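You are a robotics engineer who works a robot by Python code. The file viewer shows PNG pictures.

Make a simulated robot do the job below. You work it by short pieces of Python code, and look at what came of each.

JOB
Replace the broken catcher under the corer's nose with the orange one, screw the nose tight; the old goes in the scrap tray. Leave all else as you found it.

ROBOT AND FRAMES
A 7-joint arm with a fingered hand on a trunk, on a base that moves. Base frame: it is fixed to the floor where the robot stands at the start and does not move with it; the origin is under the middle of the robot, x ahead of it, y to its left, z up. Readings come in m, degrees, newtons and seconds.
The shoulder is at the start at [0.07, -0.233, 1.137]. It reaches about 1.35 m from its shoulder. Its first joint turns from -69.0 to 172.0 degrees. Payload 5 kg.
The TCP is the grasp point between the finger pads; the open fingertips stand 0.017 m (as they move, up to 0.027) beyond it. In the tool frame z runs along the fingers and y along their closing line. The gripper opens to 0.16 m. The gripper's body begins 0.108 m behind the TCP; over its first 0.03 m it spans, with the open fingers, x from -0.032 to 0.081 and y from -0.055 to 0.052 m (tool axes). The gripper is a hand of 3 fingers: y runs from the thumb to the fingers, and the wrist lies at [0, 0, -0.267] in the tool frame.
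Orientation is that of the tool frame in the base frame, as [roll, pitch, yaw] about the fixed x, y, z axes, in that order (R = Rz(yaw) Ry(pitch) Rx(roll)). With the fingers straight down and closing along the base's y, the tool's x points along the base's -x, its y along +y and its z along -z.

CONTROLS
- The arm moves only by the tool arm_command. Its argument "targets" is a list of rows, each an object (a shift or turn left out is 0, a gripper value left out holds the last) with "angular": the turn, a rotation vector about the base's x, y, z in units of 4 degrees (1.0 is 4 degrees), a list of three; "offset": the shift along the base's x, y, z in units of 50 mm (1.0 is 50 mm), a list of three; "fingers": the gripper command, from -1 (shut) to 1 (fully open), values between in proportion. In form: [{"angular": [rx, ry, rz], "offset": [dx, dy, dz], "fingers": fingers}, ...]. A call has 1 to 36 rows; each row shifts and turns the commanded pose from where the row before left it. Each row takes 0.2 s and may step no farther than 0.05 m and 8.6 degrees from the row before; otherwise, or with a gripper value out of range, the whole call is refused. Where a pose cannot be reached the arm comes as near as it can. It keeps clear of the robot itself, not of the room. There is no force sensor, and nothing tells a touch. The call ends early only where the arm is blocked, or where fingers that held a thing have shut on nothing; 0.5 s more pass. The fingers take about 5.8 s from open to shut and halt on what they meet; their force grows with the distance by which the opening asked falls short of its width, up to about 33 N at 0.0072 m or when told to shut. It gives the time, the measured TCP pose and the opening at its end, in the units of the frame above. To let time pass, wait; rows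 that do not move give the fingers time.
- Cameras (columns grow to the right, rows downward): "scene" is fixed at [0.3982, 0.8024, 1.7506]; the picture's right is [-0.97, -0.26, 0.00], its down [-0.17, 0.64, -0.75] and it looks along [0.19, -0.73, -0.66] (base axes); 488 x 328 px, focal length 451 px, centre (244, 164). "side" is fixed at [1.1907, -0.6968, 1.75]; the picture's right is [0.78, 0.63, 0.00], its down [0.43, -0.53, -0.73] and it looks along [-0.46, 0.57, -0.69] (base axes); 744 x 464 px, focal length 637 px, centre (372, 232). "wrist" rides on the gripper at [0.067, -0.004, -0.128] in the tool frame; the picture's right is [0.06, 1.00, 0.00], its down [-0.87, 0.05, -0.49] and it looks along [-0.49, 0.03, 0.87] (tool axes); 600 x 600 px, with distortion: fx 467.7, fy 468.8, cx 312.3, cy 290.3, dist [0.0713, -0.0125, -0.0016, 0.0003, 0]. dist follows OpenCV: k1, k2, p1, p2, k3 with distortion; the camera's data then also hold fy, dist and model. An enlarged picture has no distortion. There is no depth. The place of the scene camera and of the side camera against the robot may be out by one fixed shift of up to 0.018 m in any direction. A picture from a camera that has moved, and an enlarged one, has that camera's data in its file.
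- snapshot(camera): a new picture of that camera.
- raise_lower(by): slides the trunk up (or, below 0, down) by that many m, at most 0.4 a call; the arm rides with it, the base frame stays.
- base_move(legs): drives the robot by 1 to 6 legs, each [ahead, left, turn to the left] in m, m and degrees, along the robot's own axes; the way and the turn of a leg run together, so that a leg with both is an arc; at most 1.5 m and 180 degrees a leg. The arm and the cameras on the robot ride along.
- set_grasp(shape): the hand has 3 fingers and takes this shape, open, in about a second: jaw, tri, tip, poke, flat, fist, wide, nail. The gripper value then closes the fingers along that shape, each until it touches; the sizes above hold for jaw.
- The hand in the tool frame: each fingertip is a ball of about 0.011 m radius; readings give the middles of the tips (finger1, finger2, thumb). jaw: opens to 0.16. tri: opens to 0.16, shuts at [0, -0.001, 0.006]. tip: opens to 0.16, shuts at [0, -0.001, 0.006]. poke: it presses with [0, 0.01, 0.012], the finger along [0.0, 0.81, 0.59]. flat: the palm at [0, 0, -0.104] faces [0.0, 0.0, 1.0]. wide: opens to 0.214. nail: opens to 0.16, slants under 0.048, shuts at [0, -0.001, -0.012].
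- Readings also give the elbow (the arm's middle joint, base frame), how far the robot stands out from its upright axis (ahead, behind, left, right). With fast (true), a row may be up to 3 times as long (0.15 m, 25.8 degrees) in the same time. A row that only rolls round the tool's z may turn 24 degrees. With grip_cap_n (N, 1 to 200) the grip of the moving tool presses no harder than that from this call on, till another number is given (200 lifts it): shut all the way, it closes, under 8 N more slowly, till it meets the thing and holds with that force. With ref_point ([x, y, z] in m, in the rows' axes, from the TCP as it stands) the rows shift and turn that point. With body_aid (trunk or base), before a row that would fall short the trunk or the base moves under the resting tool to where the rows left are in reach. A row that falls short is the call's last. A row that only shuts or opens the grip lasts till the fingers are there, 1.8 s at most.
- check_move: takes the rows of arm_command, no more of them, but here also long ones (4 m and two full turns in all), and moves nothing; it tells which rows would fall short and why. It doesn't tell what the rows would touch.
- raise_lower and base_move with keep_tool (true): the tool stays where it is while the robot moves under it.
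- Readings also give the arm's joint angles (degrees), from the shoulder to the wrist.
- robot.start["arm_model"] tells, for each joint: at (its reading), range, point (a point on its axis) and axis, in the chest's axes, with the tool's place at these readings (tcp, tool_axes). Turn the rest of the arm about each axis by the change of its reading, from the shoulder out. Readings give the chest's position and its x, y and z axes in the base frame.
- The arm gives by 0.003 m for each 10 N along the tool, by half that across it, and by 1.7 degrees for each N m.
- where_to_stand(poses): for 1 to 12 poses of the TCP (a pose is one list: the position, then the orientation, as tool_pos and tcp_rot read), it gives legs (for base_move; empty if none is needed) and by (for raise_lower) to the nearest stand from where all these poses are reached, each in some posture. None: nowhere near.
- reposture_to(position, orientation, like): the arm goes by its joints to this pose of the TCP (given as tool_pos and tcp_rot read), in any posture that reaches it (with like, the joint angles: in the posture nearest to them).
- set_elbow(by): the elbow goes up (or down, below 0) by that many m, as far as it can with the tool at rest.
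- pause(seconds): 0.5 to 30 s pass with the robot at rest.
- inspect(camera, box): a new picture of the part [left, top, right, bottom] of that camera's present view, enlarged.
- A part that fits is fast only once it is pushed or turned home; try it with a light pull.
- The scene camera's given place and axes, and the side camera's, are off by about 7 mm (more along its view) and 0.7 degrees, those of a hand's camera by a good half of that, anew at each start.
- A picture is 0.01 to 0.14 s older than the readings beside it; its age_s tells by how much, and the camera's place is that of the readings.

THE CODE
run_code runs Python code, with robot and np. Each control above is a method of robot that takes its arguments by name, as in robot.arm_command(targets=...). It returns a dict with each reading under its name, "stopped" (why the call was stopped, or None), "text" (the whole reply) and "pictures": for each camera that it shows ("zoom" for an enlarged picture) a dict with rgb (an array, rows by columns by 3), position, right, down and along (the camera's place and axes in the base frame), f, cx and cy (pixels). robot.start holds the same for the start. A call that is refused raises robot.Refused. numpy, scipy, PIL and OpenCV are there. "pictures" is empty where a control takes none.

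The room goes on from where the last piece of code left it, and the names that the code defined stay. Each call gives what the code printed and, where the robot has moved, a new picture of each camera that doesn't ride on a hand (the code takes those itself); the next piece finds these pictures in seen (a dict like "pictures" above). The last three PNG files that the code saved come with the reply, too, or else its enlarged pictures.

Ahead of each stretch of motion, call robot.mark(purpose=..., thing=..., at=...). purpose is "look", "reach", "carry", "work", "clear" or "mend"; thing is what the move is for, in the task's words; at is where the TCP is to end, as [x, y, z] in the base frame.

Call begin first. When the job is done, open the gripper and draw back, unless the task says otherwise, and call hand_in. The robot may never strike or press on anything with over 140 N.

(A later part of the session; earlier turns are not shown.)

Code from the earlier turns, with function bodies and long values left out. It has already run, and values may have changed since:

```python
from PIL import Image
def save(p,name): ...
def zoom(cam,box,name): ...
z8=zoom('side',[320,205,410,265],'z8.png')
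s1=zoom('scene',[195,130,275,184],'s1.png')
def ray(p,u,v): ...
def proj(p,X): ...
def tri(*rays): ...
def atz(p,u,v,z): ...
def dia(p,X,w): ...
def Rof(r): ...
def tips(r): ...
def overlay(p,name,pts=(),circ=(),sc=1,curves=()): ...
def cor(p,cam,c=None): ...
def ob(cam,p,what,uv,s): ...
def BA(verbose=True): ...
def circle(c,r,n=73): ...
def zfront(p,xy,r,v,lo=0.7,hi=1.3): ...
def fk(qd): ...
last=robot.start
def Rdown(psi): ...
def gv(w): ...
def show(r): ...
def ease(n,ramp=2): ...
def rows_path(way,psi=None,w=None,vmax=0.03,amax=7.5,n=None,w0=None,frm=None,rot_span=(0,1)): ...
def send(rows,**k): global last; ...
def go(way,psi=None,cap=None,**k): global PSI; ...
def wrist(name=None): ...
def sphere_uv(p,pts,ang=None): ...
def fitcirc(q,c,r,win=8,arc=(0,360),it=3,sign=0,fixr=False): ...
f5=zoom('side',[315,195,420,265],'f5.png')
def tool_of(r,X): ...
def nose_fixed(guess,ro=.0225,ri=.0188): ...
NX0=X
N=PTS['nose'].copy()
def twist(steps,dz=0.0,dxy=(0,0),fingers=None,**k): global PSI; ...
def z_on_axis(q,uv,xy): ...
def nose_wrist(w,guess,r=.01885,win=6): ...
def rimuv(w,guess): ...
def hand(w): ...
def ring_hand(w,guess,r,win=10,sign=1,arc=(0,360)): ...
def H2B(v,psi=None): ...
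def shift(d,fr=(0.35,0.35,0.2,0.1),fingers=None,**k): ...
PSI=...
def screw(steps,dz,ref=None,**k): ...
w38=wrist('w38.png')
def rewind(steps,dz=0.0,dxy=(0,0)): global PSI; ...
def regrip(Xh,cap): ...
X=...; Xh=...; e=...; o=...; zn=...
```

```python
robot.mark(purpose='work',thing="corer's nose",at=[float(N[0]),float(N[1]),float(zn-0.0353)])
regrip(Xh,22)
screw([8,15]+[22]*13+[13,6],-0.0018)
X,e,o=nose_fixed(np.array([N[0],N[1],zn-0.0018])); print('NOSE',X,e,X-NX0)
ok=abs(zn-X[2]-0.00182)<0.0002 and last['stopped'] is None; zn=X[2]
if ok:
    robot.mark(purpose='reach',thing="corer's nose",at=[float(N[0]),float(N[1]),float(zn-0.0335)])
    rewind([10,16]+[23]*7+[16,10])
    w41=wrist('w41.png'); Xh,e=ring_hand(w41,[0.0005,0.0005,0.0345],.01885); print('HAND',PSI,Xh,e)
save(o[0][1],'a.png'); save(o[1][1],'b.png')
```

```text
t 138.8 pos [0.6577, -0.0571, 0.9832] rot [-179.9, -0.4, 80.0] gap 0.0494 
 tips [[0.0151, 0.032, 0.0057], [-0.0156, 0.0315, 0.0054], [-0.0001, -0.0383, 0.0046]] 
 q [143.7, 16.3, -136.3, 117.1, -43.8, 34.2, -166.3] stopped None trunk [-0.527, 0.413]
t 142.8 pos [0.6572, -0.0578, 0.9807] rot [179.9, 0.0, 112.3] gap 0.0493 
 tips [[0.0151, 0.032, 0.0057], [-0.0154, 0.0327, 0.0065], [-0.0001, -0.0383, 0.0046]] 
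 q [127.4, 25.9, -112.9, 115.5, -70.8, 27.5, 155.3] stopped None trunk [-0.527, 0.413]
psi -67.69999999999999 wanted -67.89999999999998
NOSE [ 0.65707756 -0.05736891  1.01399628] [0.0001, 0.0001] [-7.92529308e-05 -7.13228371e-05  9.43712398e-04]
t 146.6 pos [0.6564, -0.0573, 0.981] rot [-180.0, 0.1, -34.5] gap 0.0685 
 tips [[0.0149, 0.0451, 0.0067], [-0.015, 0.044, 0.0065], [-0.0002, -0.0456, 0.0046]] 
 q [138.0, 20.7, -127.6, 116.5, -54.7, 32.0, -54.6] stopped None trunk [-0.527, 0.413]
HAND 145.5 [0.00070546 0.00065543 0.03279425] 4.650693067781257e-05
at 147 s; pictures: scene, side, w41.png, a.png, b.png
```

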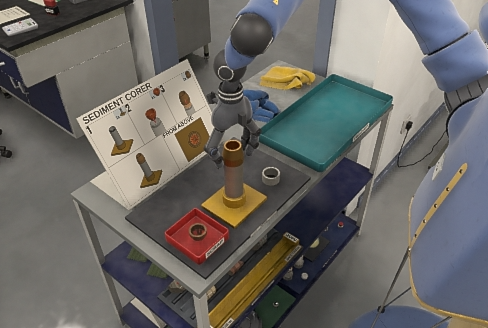

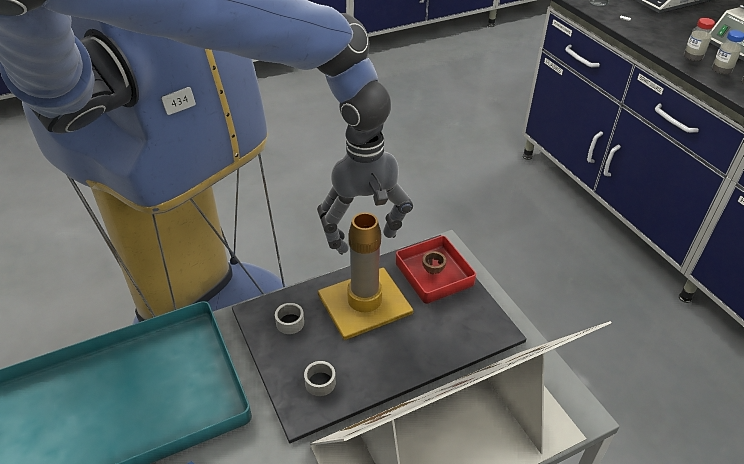

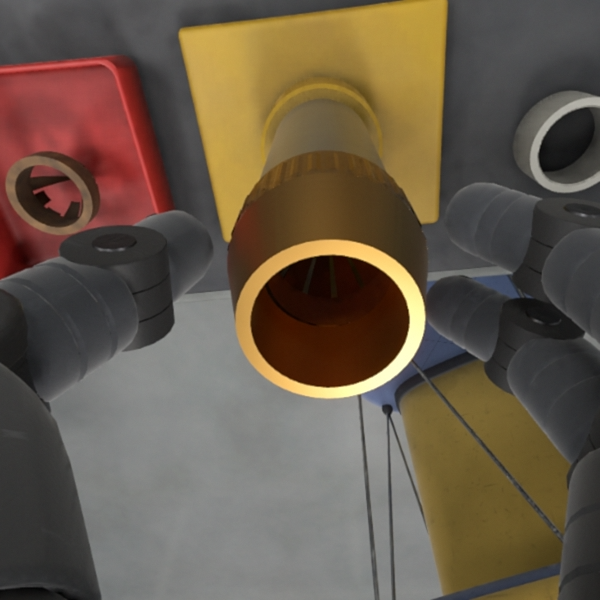

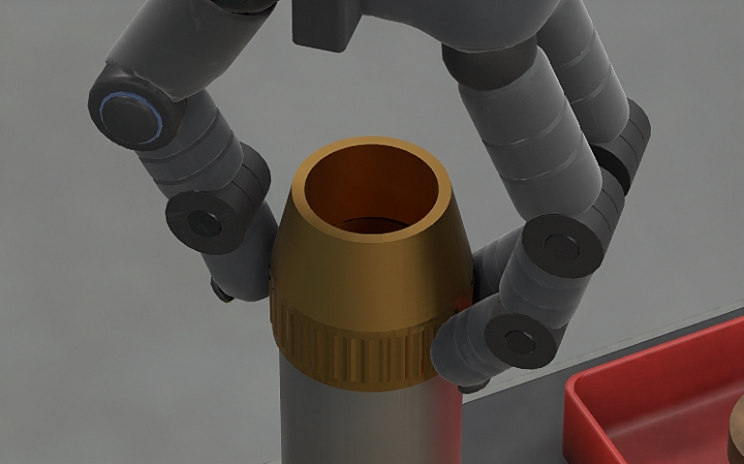

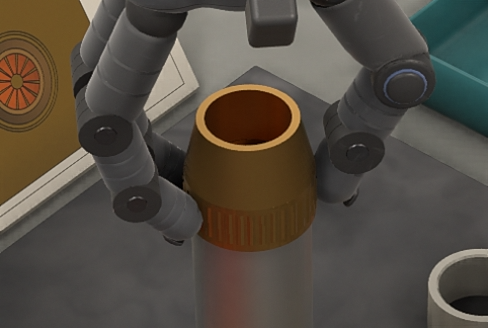

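```python
robot.mark(purpose='work',thing="corer's nose",at=[float(N[0]),float(N[1]),0.9795])
send([{'offset':[0,0,-0.0014/0.05],'fingers':gv(0.064)},{'fingers':-1}],grip_cap_n=200)
KB=[215,130,445,260]
k0=zoom('wrist',KB,'k0.png')
screw([8,14]+[16]*5+[12,10,8,6,4,2],-0.0008)
k1=zoom('wrist',KB,'k1.png')
w42=wrist('w42.png'); print(ring_hand(w42,[0.0005,0.0005,0.0345],.01885))
def stack(ks,name):
    im=np.vstack([k['rgb'][150:400] for k in ks]).astype(float)
    Image.fromarray(np.clip(im*1.5,0,255).astype(np.uint8)).resize((900,375*len(ks)),Image.BICUBIC).save(name)
X,e,o=nose_fixed(np.array([N[0],N[1],1.0132])); print('NOSE',X,e,X-NX0,[(k[3],k[4]) for k in o])
save(o[0][1],'a.png'); stack([k0,k1],'k.png')
```

```text
t 148.2 pos [0.6579, -0.0583, 0.9803] rot [179.9, 0.1, -35.1] gap 0.0497 
 tips [[0.0147, 0.0329, 0.0059], [-0.0152, 0.0327, 0.006], [-0.0002, -0.0375, 0.0048]] 
 q [137.8, 20.7, -127.7, 116.5, -54.8, 31.9, -54.1] stopped None trunk [-0.527, 0.413]
t 151.2 pos [0.6551, -0.0579, 0.9787] rot [179.8, -0.2, -179.1] gap 0.0497 
 tips [[0.0147, 0.0329, 0.0059], [-0.0152, 0.0327, 0.006], [-0.0002, -0.0375, 0.0048]] 
 q [128.9, 25.4, -115.1, 115.7, -68.4, 28.2, 87.0] stopped None trunk [-0.527, 0.413]
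psi 0.8999999999999773 wanted 1.5
(array([0.00115297, 0.00013178, 0.03556039]), 2.3184346413778617e-05)
NOSE [ 0.65717499 -0.05746657  1.01333056] [0.0001, 0.0001] [ 1.81719126e-05 -1.68982564e-04  2.77997257e-04] [(np.float64(0.01892145545270628), 1.7063131788116331e-06), (np.float64(0.018939124692262898), 0.0004538927934800707)]
at 151 s; pictures: scene, side, w42.png, a.png, k.png
```

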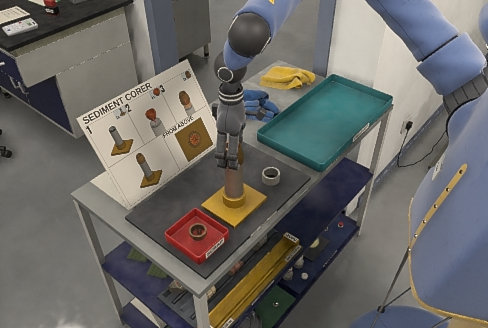

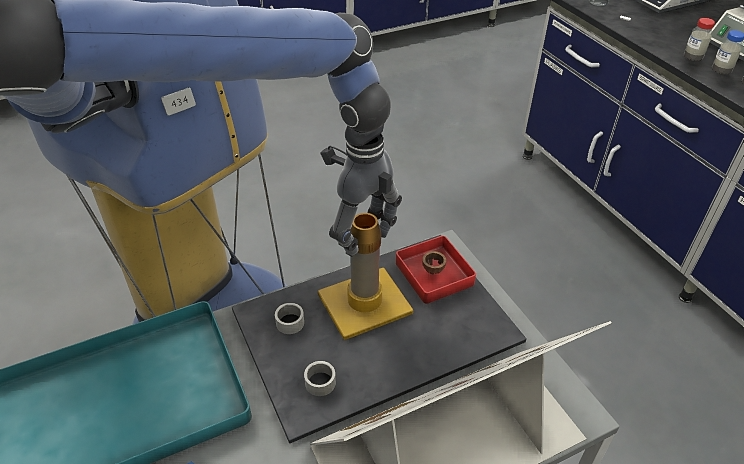

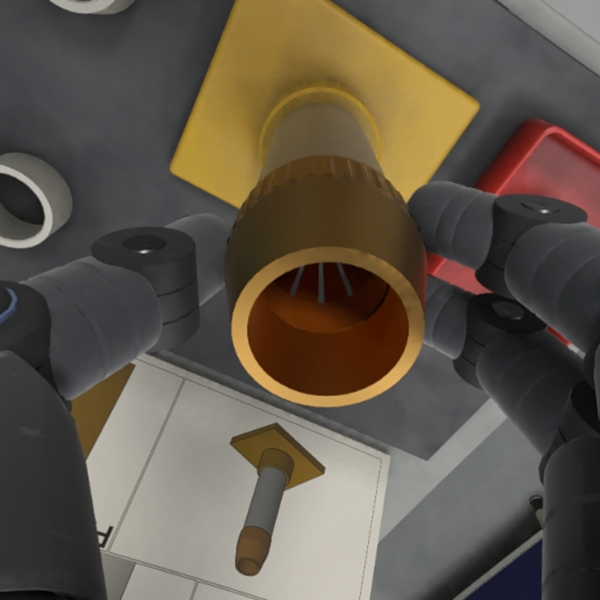

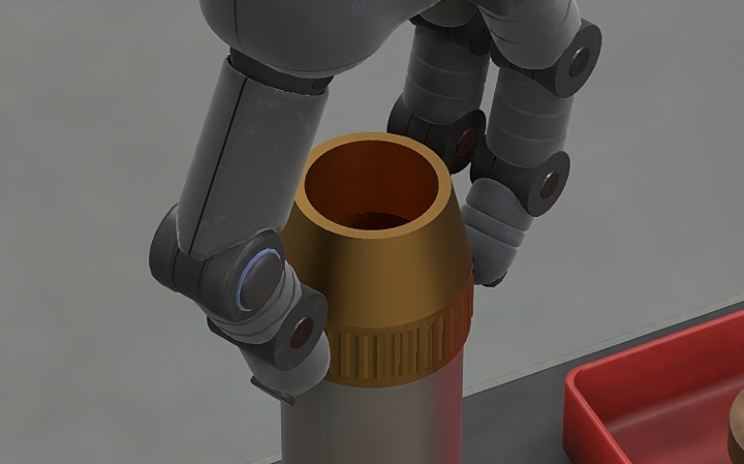

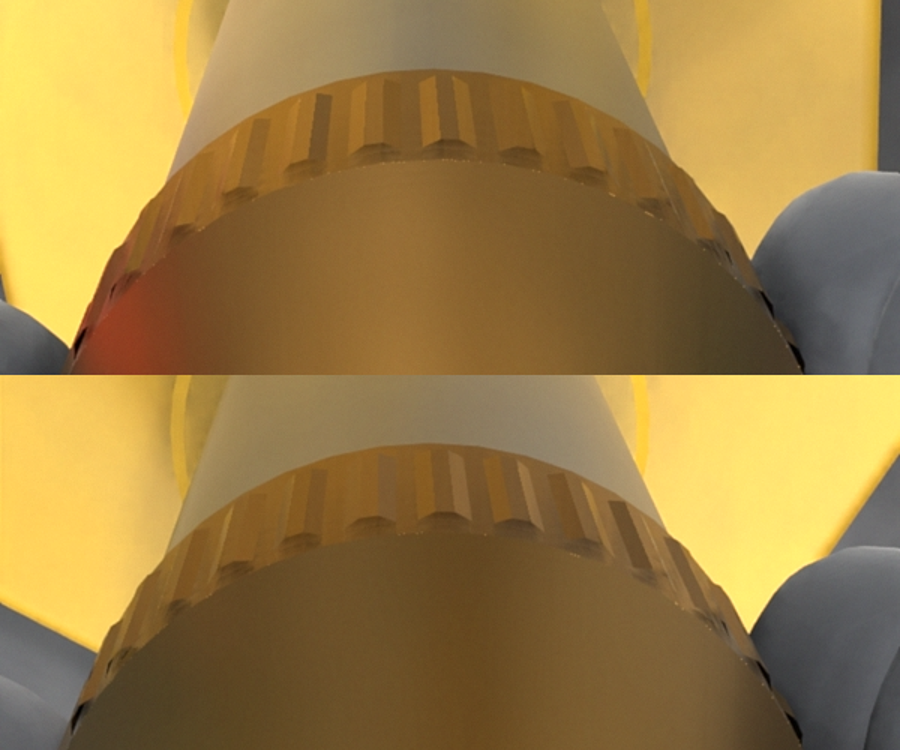

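```python
sk1=zoom('side',[335,222,395,260],'s.png')
screw([3,4,4,2.5,1.5],-0.00005)
k2=zoom('wrist',KB,'k2.png'); sk2=zoom('side',[335,222,395,260],'s.png')
w43=wrist('w43.png'); print(ring_hand(w43,[0.0005,0.0005,0.0345],.01885))
Image.fromarray(np.vstack([sk1['rgb'],sk2['rgb']])).save('s.png'); stack([k1,k2],'k.png')
```

```text
t 152.4 pos [0.6552, -0.0576, 0.9787] rot [179.8, -0.3, 166.4] gap 0.0497 
 tips [[0.0147, 0.0329, 0.0059], [-0.0152, 0.0327, 0.006], [-0.0002, -0.0375, 0.0048]] 
 q [128.2, 25.6, -114.3, 115.6, -69.2, 28.0, 101.3] stopped None trunk [-0.527, 0.413]
psi -13.599999999999994 wanted -14.100000000000023
(array([9.86842509e-04, 3.77580858e-05, 3.56553094e-02]), 4.007403401992682e-06)
at 152 s; pictures: scene, side, w43.png, s.png, k.png
```

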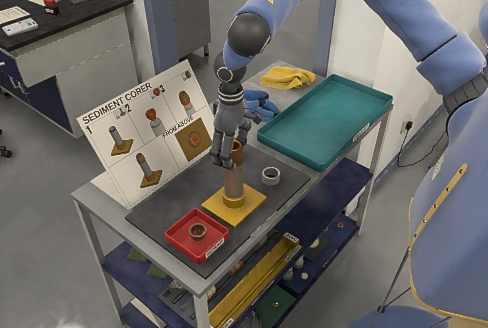

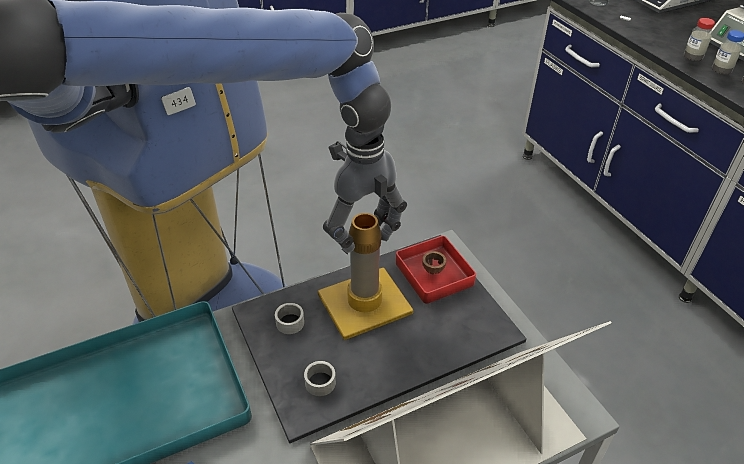

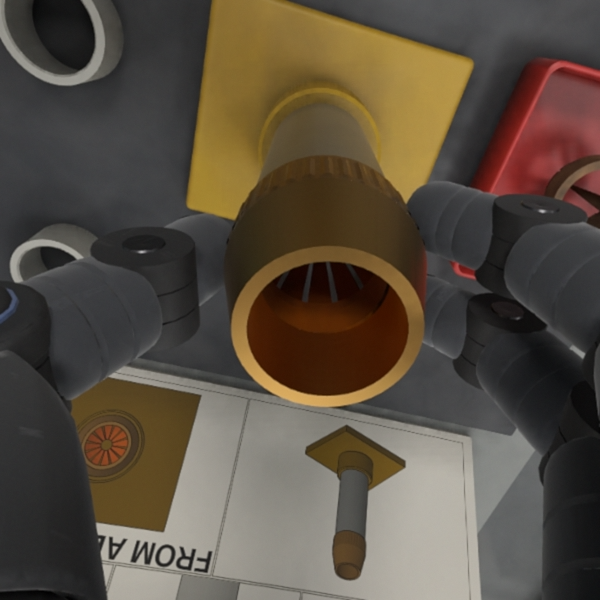

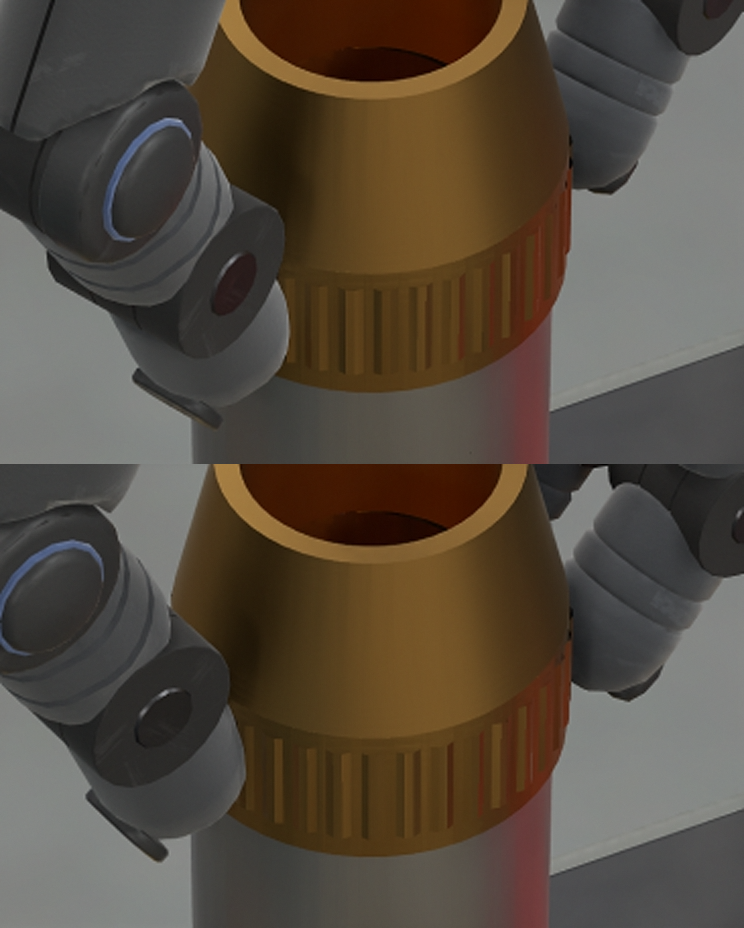

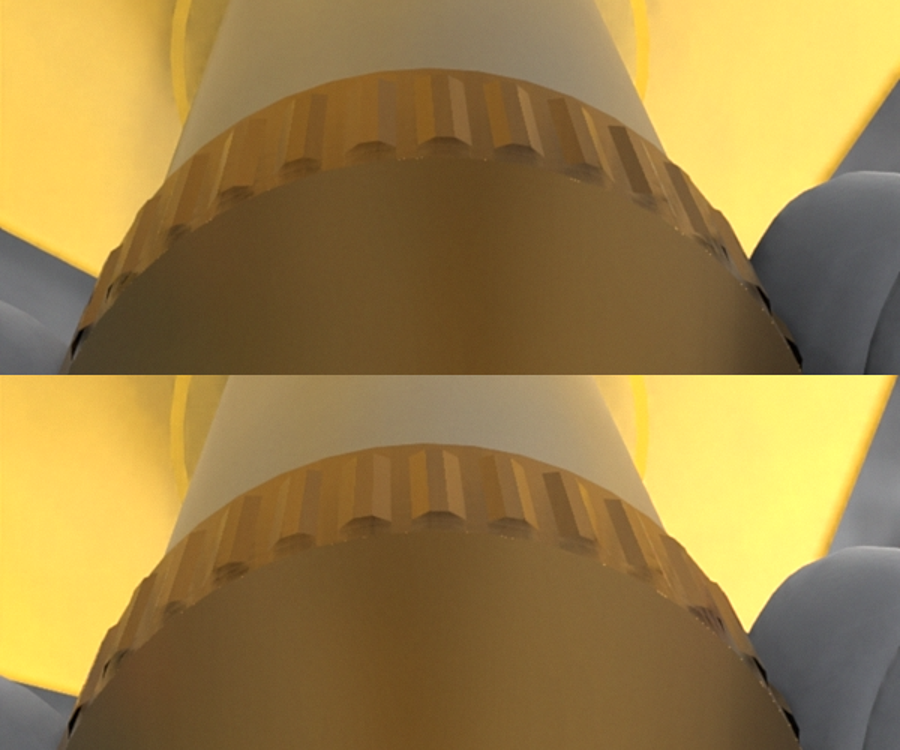

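```python
screw([3,4,4,2.5,1.5],-0.00005)
k3=zoom('wrist',KB,'k3.png'); sk3=zoom('side',[335,222,395,260],'s.png')
w44=wrist('w44.png'); print(ring_hand(w44,[0.0005,0.0005,0.0345],.01885))
Image.fromarray(np.vstack([sk2['rgb'],sk3['rgb']])).save('s.png'); stack([k2,k3],'k.png')
```

```text
t 153.6 pos [0.6554, -0.0577, 0.9787] rot [180.0, -0.5, 152.5] gap 0.0486 
 tips [[0.0148, 0.032, 0.006], [-0.0152, 0.0327, 0.006], [-0.0002, -0.0375, 0.0048]] 
 q [127.4, 26.0, -113.2, 115.4, -70.4, 27.8, 114.9] stopped None trunk [-0.527, 0.413]
psi -27.5 wanted -28.599999999999994
(array([0.00072491, 0.00019735, 0.03566138]), 5.036176279581139e-06)
at 154 s; pictures: scene, side, w44.png, s.png, k.png
```

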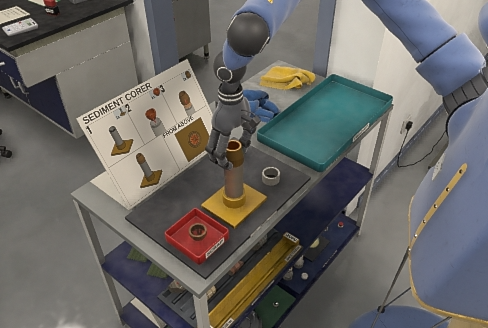

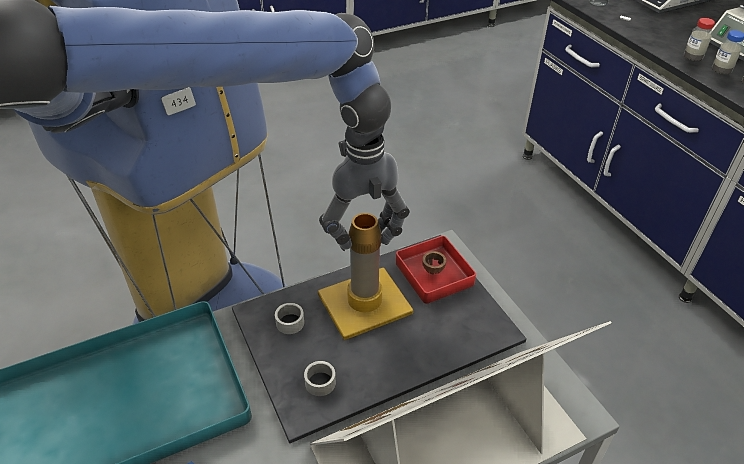

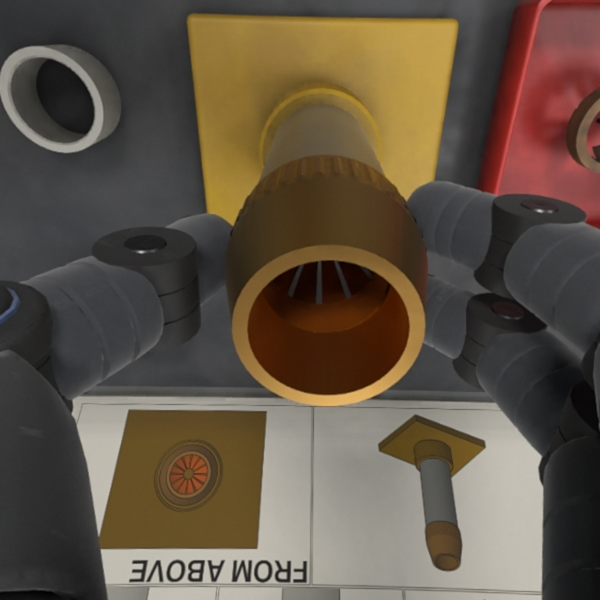

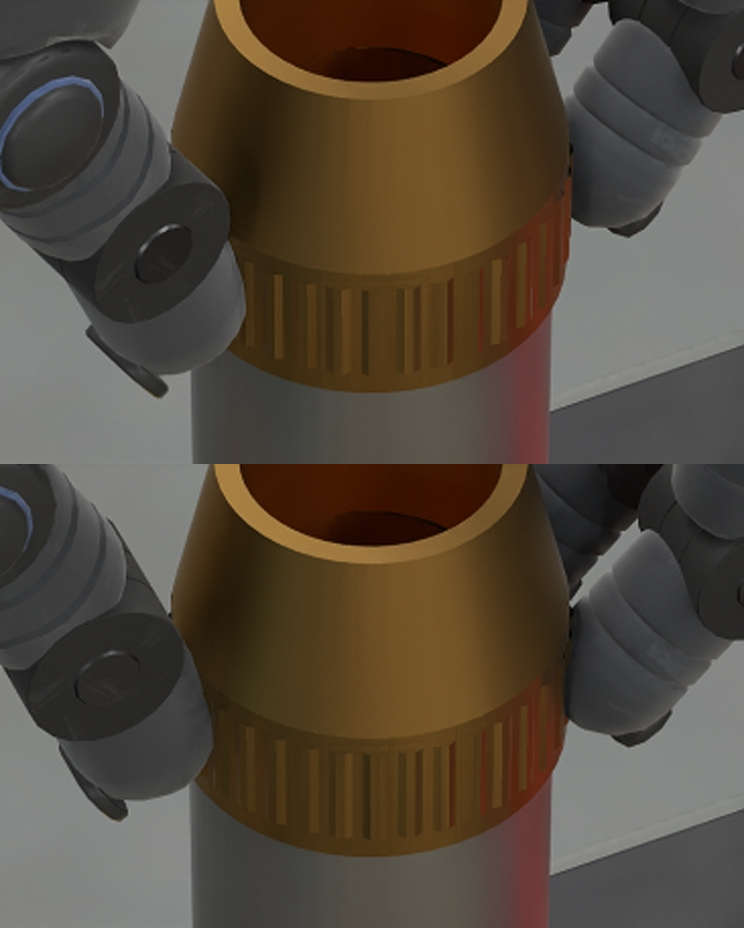

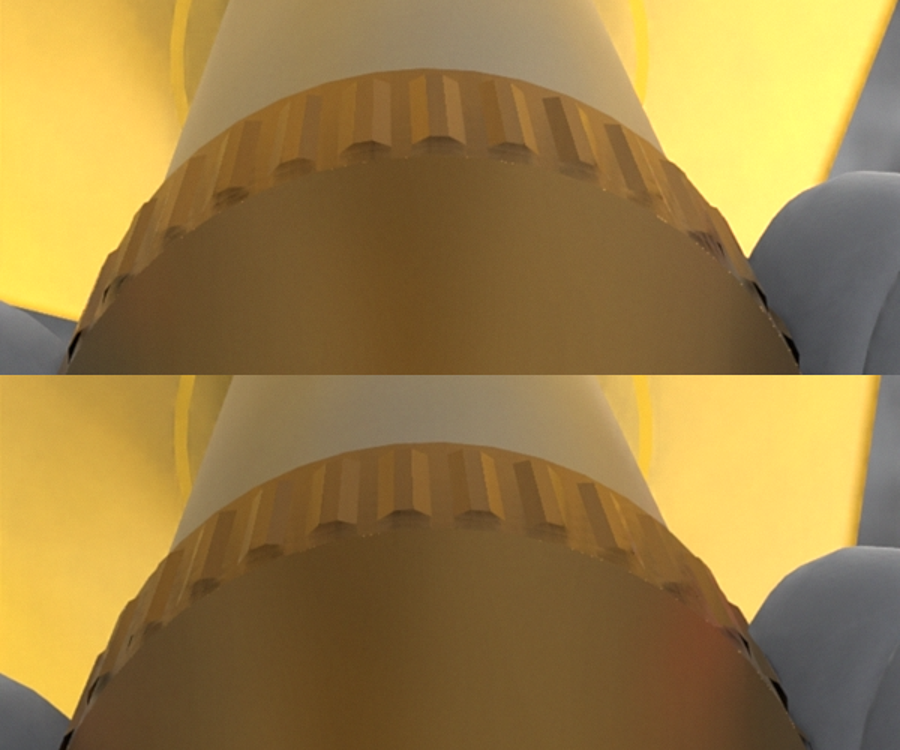

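```python
screw([2,2.5,1.5,1],0.0)
k4=zoom('wrist',KB,'k4.png'); sk4=zoom('side',[335,222,395,260],'s.png')
X,e,o=nose_fixed(np.array([N[0],N[1],1.0132])); print('NOSE',X,e,X-NX0,[(k[3],k[4]) for k in o])
for p in (f5,o[0][1]):
    q=cor(p,'side'); c,rr,e=fitcirc(q,N,.0189,5,sign=1); print(z_on_axis(q,proj(q,c)[0],N),rr,e)
w45=wrist('w45.png')
Image.fromarray(np.vstack([sk3['rgb'],sk4['rgb']])).save('s.png'); stack([k3,k4],'k.png')
```

```text
t 154.6 pos [0.6555, -0.0567, 0.9791] rot [179.7, -0.2, 145.5] gap 0.0489 
 tips [[0.0148, 0.032, 0.006], [-0.0152, 0.0327, 0.006], [-0.0002, -0.0375, 0.0048]] 
 q [126.9, 26.2, -112.4, 115.5, -71.0, 27.3, 121.9] stopped None trunk [-0.527, 0.413]
psi -34.5 wanted -34.5
NOSE [ 0.65710384 -0.05735714  1.01305779] [0.0001, 0.0001] [-5.29762735e-05 -5.95536233e-05  5.22252131e-06] [(np.float64(0.018912811434802144), 2.930170558744158e-06), (np.float64(0.018693979601738974), 5.299269364004468e-05)]
(np.float64(1.0133261651747523), np.float64(0.00012126797101619418)) 0.018921685506297047 2.107796948213475e-06
(np.float64(1.0131397332412746), np.float64(0.00021725024452928337)) 0.018918132282263543 4.666559018115177e-06
at 155 s; pictures: scene, side, w45.png, s.png, k.png
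```

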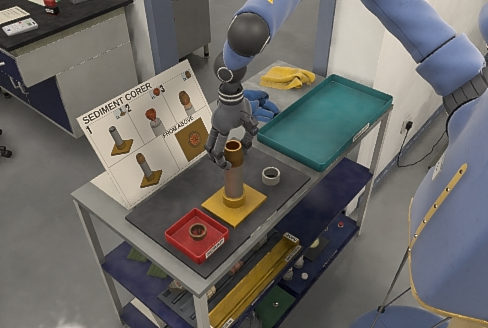

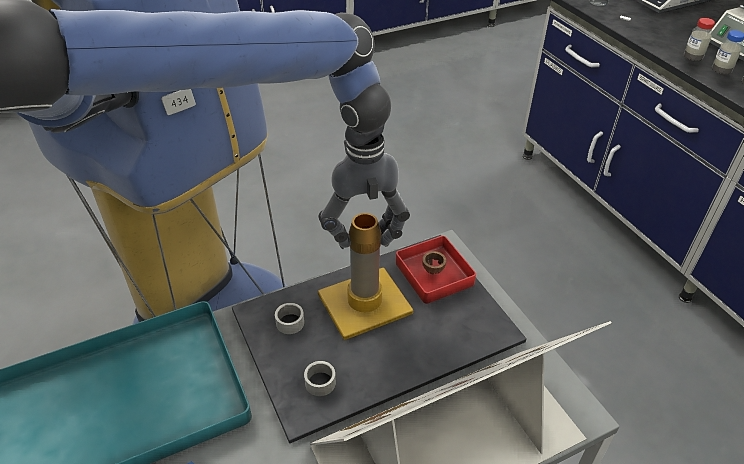

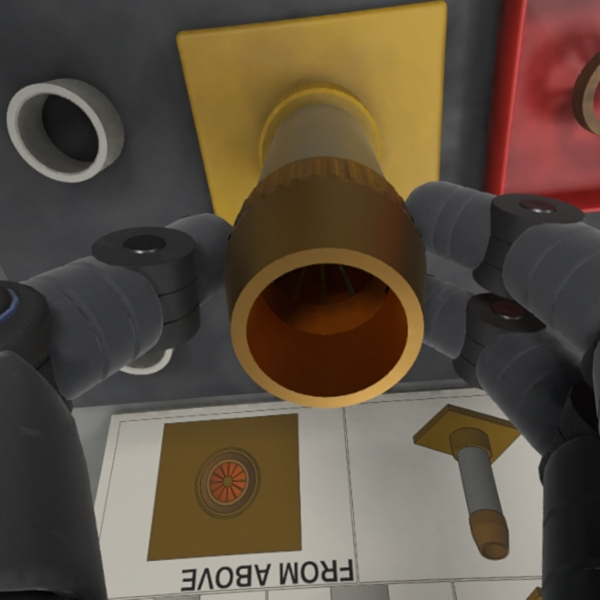

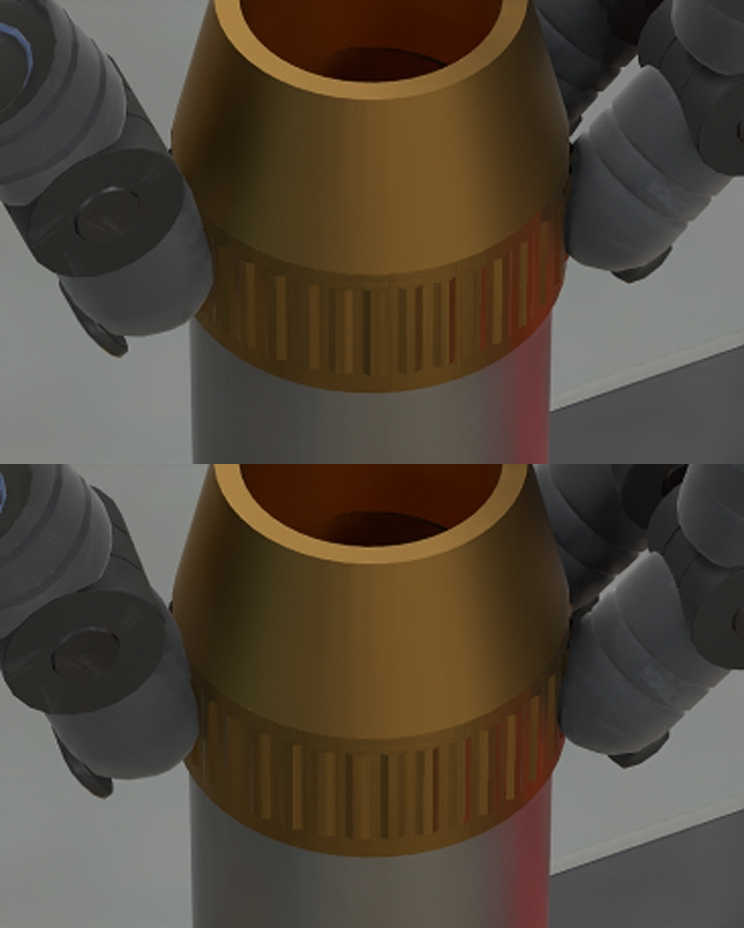

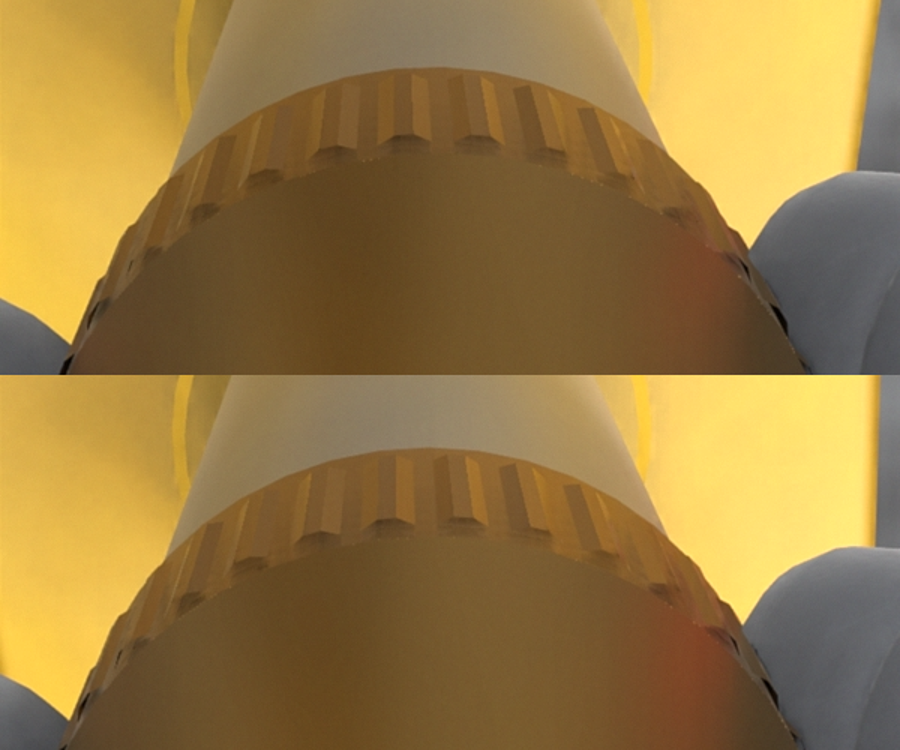

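```python
screw([2,3,3,3,2,1],0.0)
k5=zoom('wrist',KB,'k5.png'); sk5=zoom('side',[335,222,395,260],'s.png')
X,e,o=nose_fixed(np.array([N[0],N[1],1.0132])); print('NOSE',X,e,X-NX0,[(k[3],k[4]) for k in o])
q=cor(o[0][1],'side'); c,rr,e=fitcirc(q,N,.0189,5,sign=1); print(z_on_axis(q,proj(q,c)[0],N),rr,e)
w46=wrist('w46.png')
Image.fromarray(np.vstack([sk4['rgb'],sk5['rgb']])).save('s.png'); stack([k4,k5],'k.png')
```

```text
t 156.0 pos [0.6555, -0.0564, 0.9792] rot [-180.0, -0.5, 132.6] gap 0.0489 
 tips [[0.0151, 0.0316, 0.0061], [-0.0152, 0.0327, 0.006], [-0.0002, -0.0375, 0.0048]] 
 q [126.2, 26.4, -111.6, 115.4, -71.8, 27.2, 134.7] stopped None trunk [-0.527, 0.413]
psi -47.400000000000006 wanted -48.5
NOSE [ 0.65714788 -0.05737359  1.01304203] [0.0001, 0.0001] [-8.93992752e-06 -7.60015400e-05 -1.05327943e-05] [(np.float64(0.018915642953094065), 4.150963059380147e-06), (np.float64(0.018716225066436852), 6.938341242941626e-06)]
(np.float64(1.01309743523582), np.float64(0.00021858444768615995)) 0.018923123433217226 4.152060813568045e-06
at 156 s; pictures: scene, side, w46.png, s.png, k.png
```

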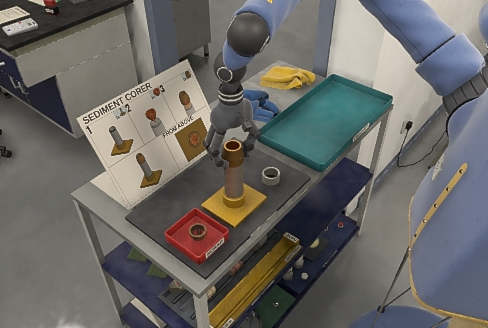

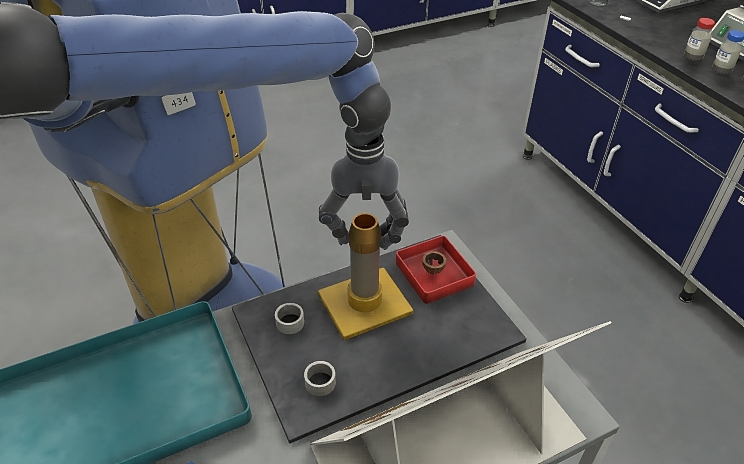

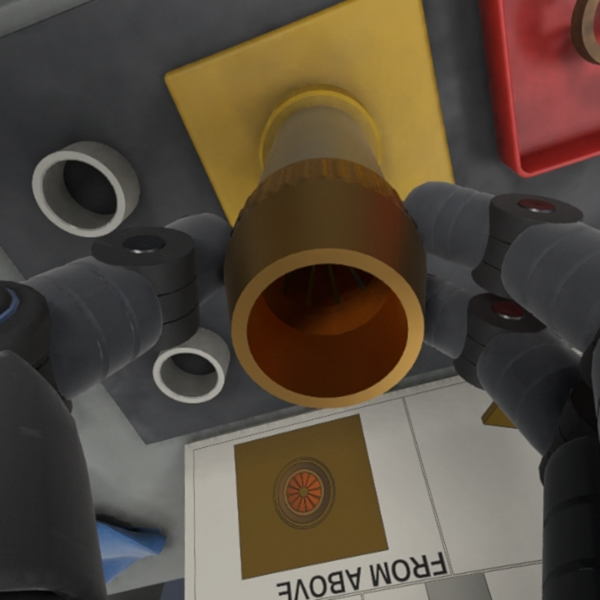

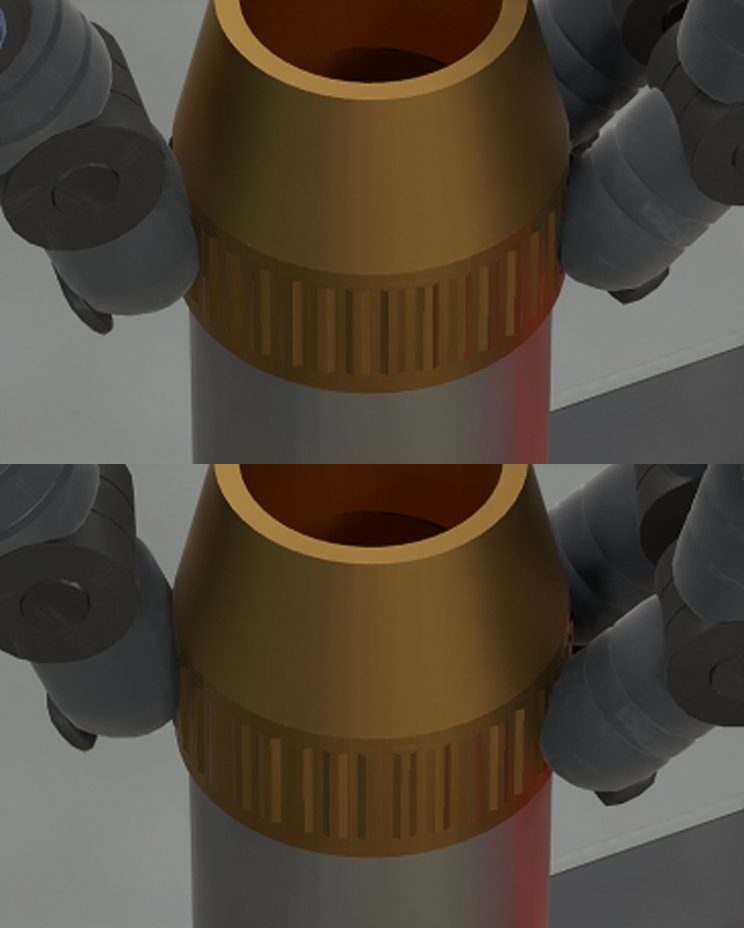

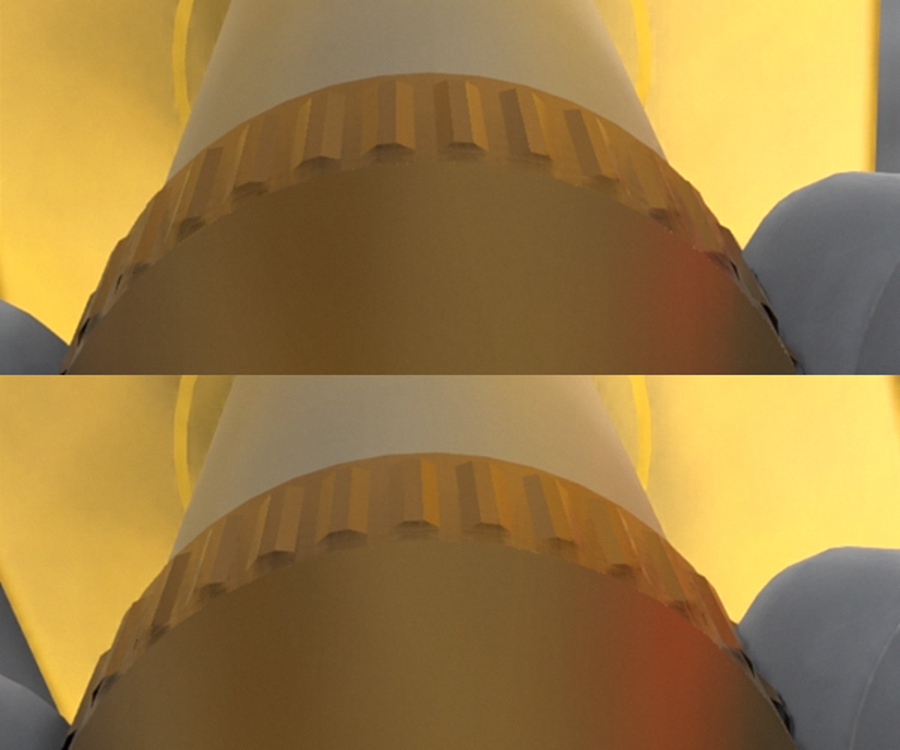

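```python
robot.mark(purpose='clear',thing="corer's nose",at=[float(N[0]),float(N[1]),1.12])
send([{'fingers':gv(0.072)}]+[{'offset':[0,0,s/0.05],'fingers':gv(0.11)} for s in (0.008,0.016,0.024,0.026,0.026,0.02,0.013,0.007)])
sk6=zoom('side',[335,222,395,260],'s.png')
X,e,o=nose_fixed(np.array([N[0],N[1],1.0132])); print('NOSE',X,e,X-NX0)
q=cor(o[0][1],'side'); c,rr,e=fitcirc(q,N,.0189,5,sign=1); print(z_on_axis(q,proj(q,c)[0],N),rr,e)
Image.fromarray(np.vstack([sk5['rgb'],sk6['rgb']])).save('s.png')
w47=wrist('w47.png'); g=zoom('side',[220,195,560,407],'a.png')
```

```text
t 159.0 pos [0.6569, -0.0585, 1.1175] rot [-179.9, -0.3, 130.1] gap 0.1079 
 tips [[0.0149, 0.0665, 0.0057], [-0.0149, 0.065, 0.007], [-0.0002, -0.0668, 0.0049]] 
 q [140.7, 23.7, -116.4, 109.7, -71.2, 41.8, 131.9] stopped None trunk [-0.527, 0.413]
NOSE [ 0.65715353 -0.05738227  1.01319082] [0.0001, 0.0001] [-3.28617921e-06 -8.46837216e-05  1.38258903e-04]
(np.float64(1.013239106517489), np.float64(0.00022169633360644443)) 0.018922993033590595 9.415932956729697e-06
at 159 s; pictures: scene, side, s.png, w47.png, a.png
```

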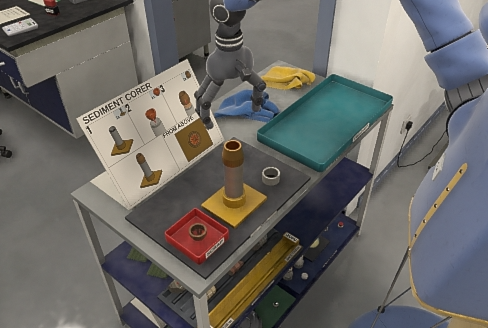

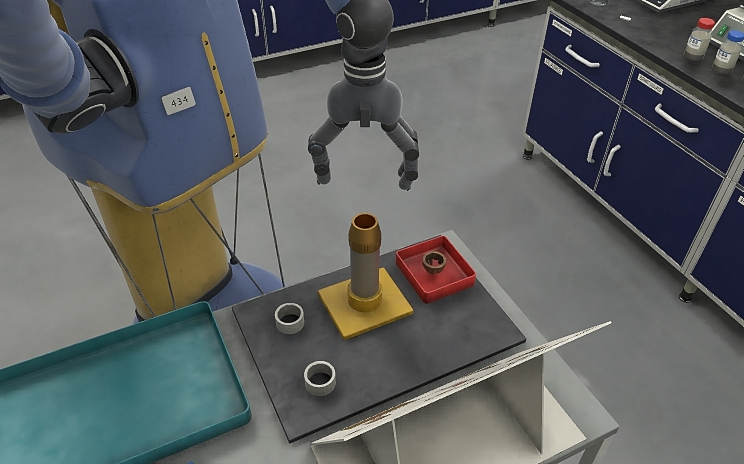

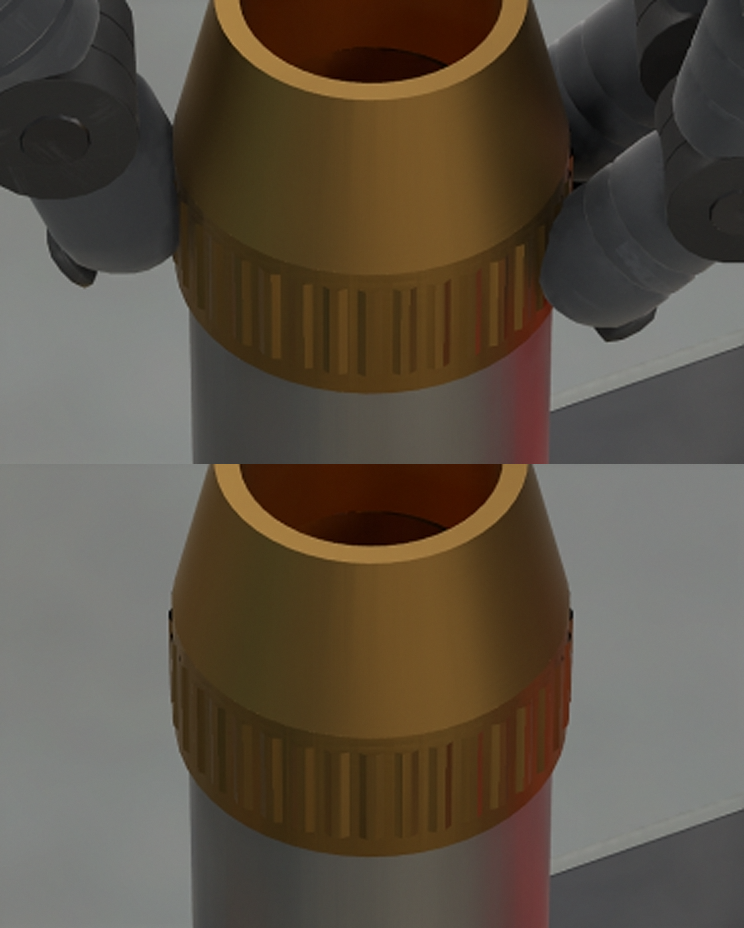

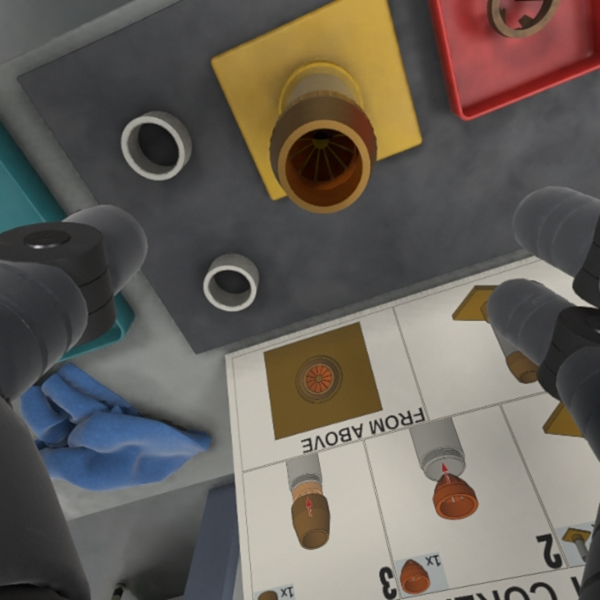

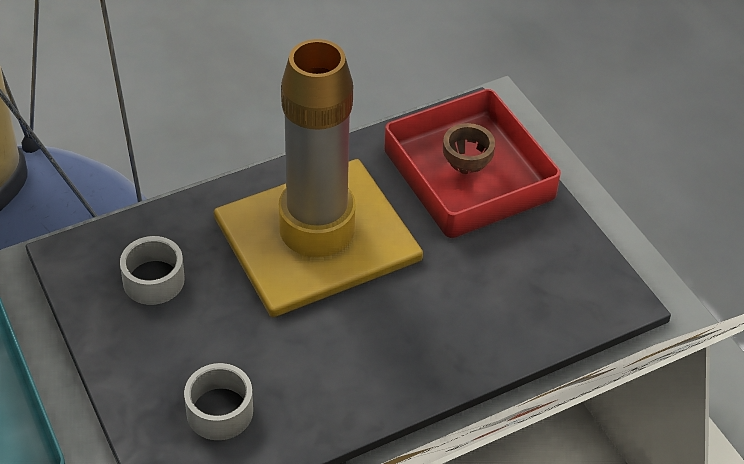

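```python
z9=zoom('side',[320,205,410,265],'z9.png'); s9=zoom('scene',[195,130,275,184],'s9.png')
for cam,a,b in (('side',z8,z9),('scene',s1,s9)):
    for p in (a,b):
        q=cor(p,cam); c,rr,e=fitcirc(q,N+[0,0,.0003],.0189,4,sign=1); print(cam,z_on_axis(q,proj(q,c)[0],N),rr,e)
Image.fromarray(np.hstack([z8['rgb'][40:420,220:372],z9['rgb'][40:420,372:524]])).resize((760,950),Image.BICUBIC).save('cmp.png')
wz=zoom('wrist',[250,80,400,230],'in.png'); Image.fromarray(np.clip((wz['rgb']/255.)**0.6*255,0,255).astype(np.uint8)).save('in.png')
```

```text
side (np.float64(1.0132923732990387), np.float64(0.00013004074572776016)) 0.01892408995332437 3.3721394290427142e-06
side (np.float64(1.0132109885531138), np.float64(0.00015569860647344662)) 0.018933209063403338 2.279566520562229e-06
scene (np.float64(1.0131324163739674), np.float64(5.6384975493957e-05)) 0.018734711302304866 6.924227245616588e-06
scene (np.float64(1.0131619234508338), np.float64(3.5096609288189316e-05)) 0.01874203305865073 3.996425107637494e-06
at 159 s; pictures: s9.png, cmp.png, in.png
```

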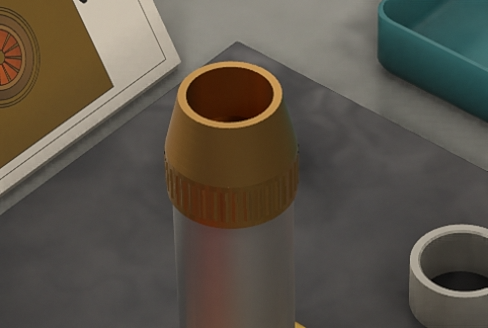

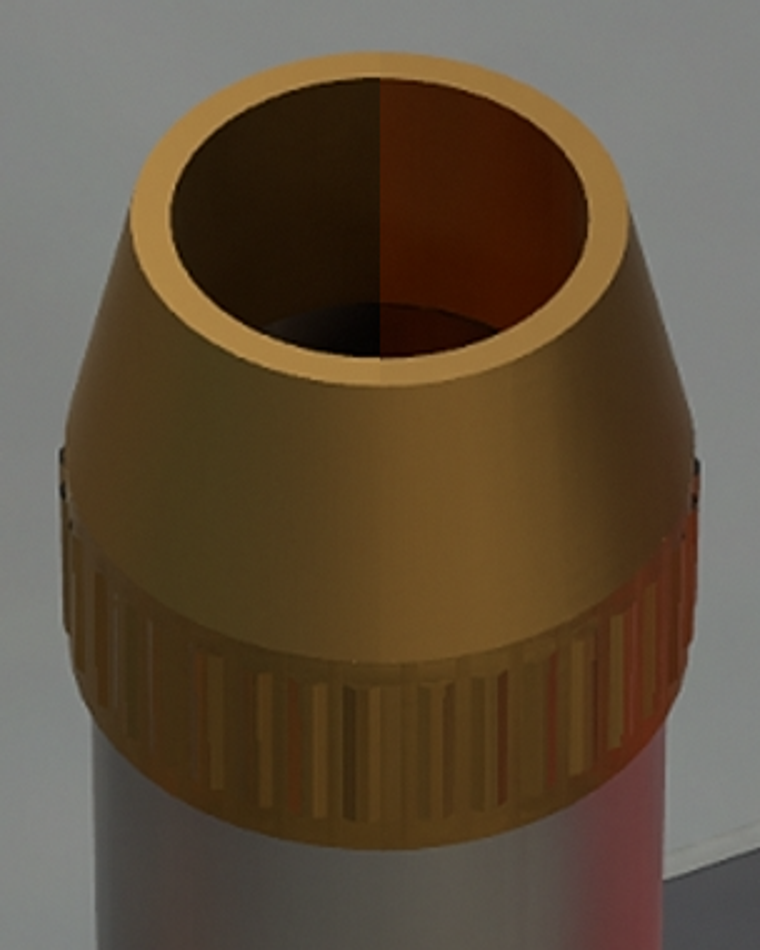

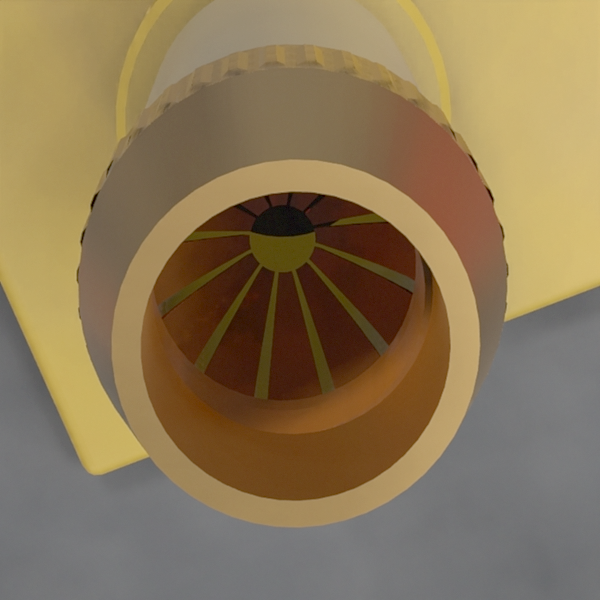

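Request:
hand_in()

```text
Handed in.
```

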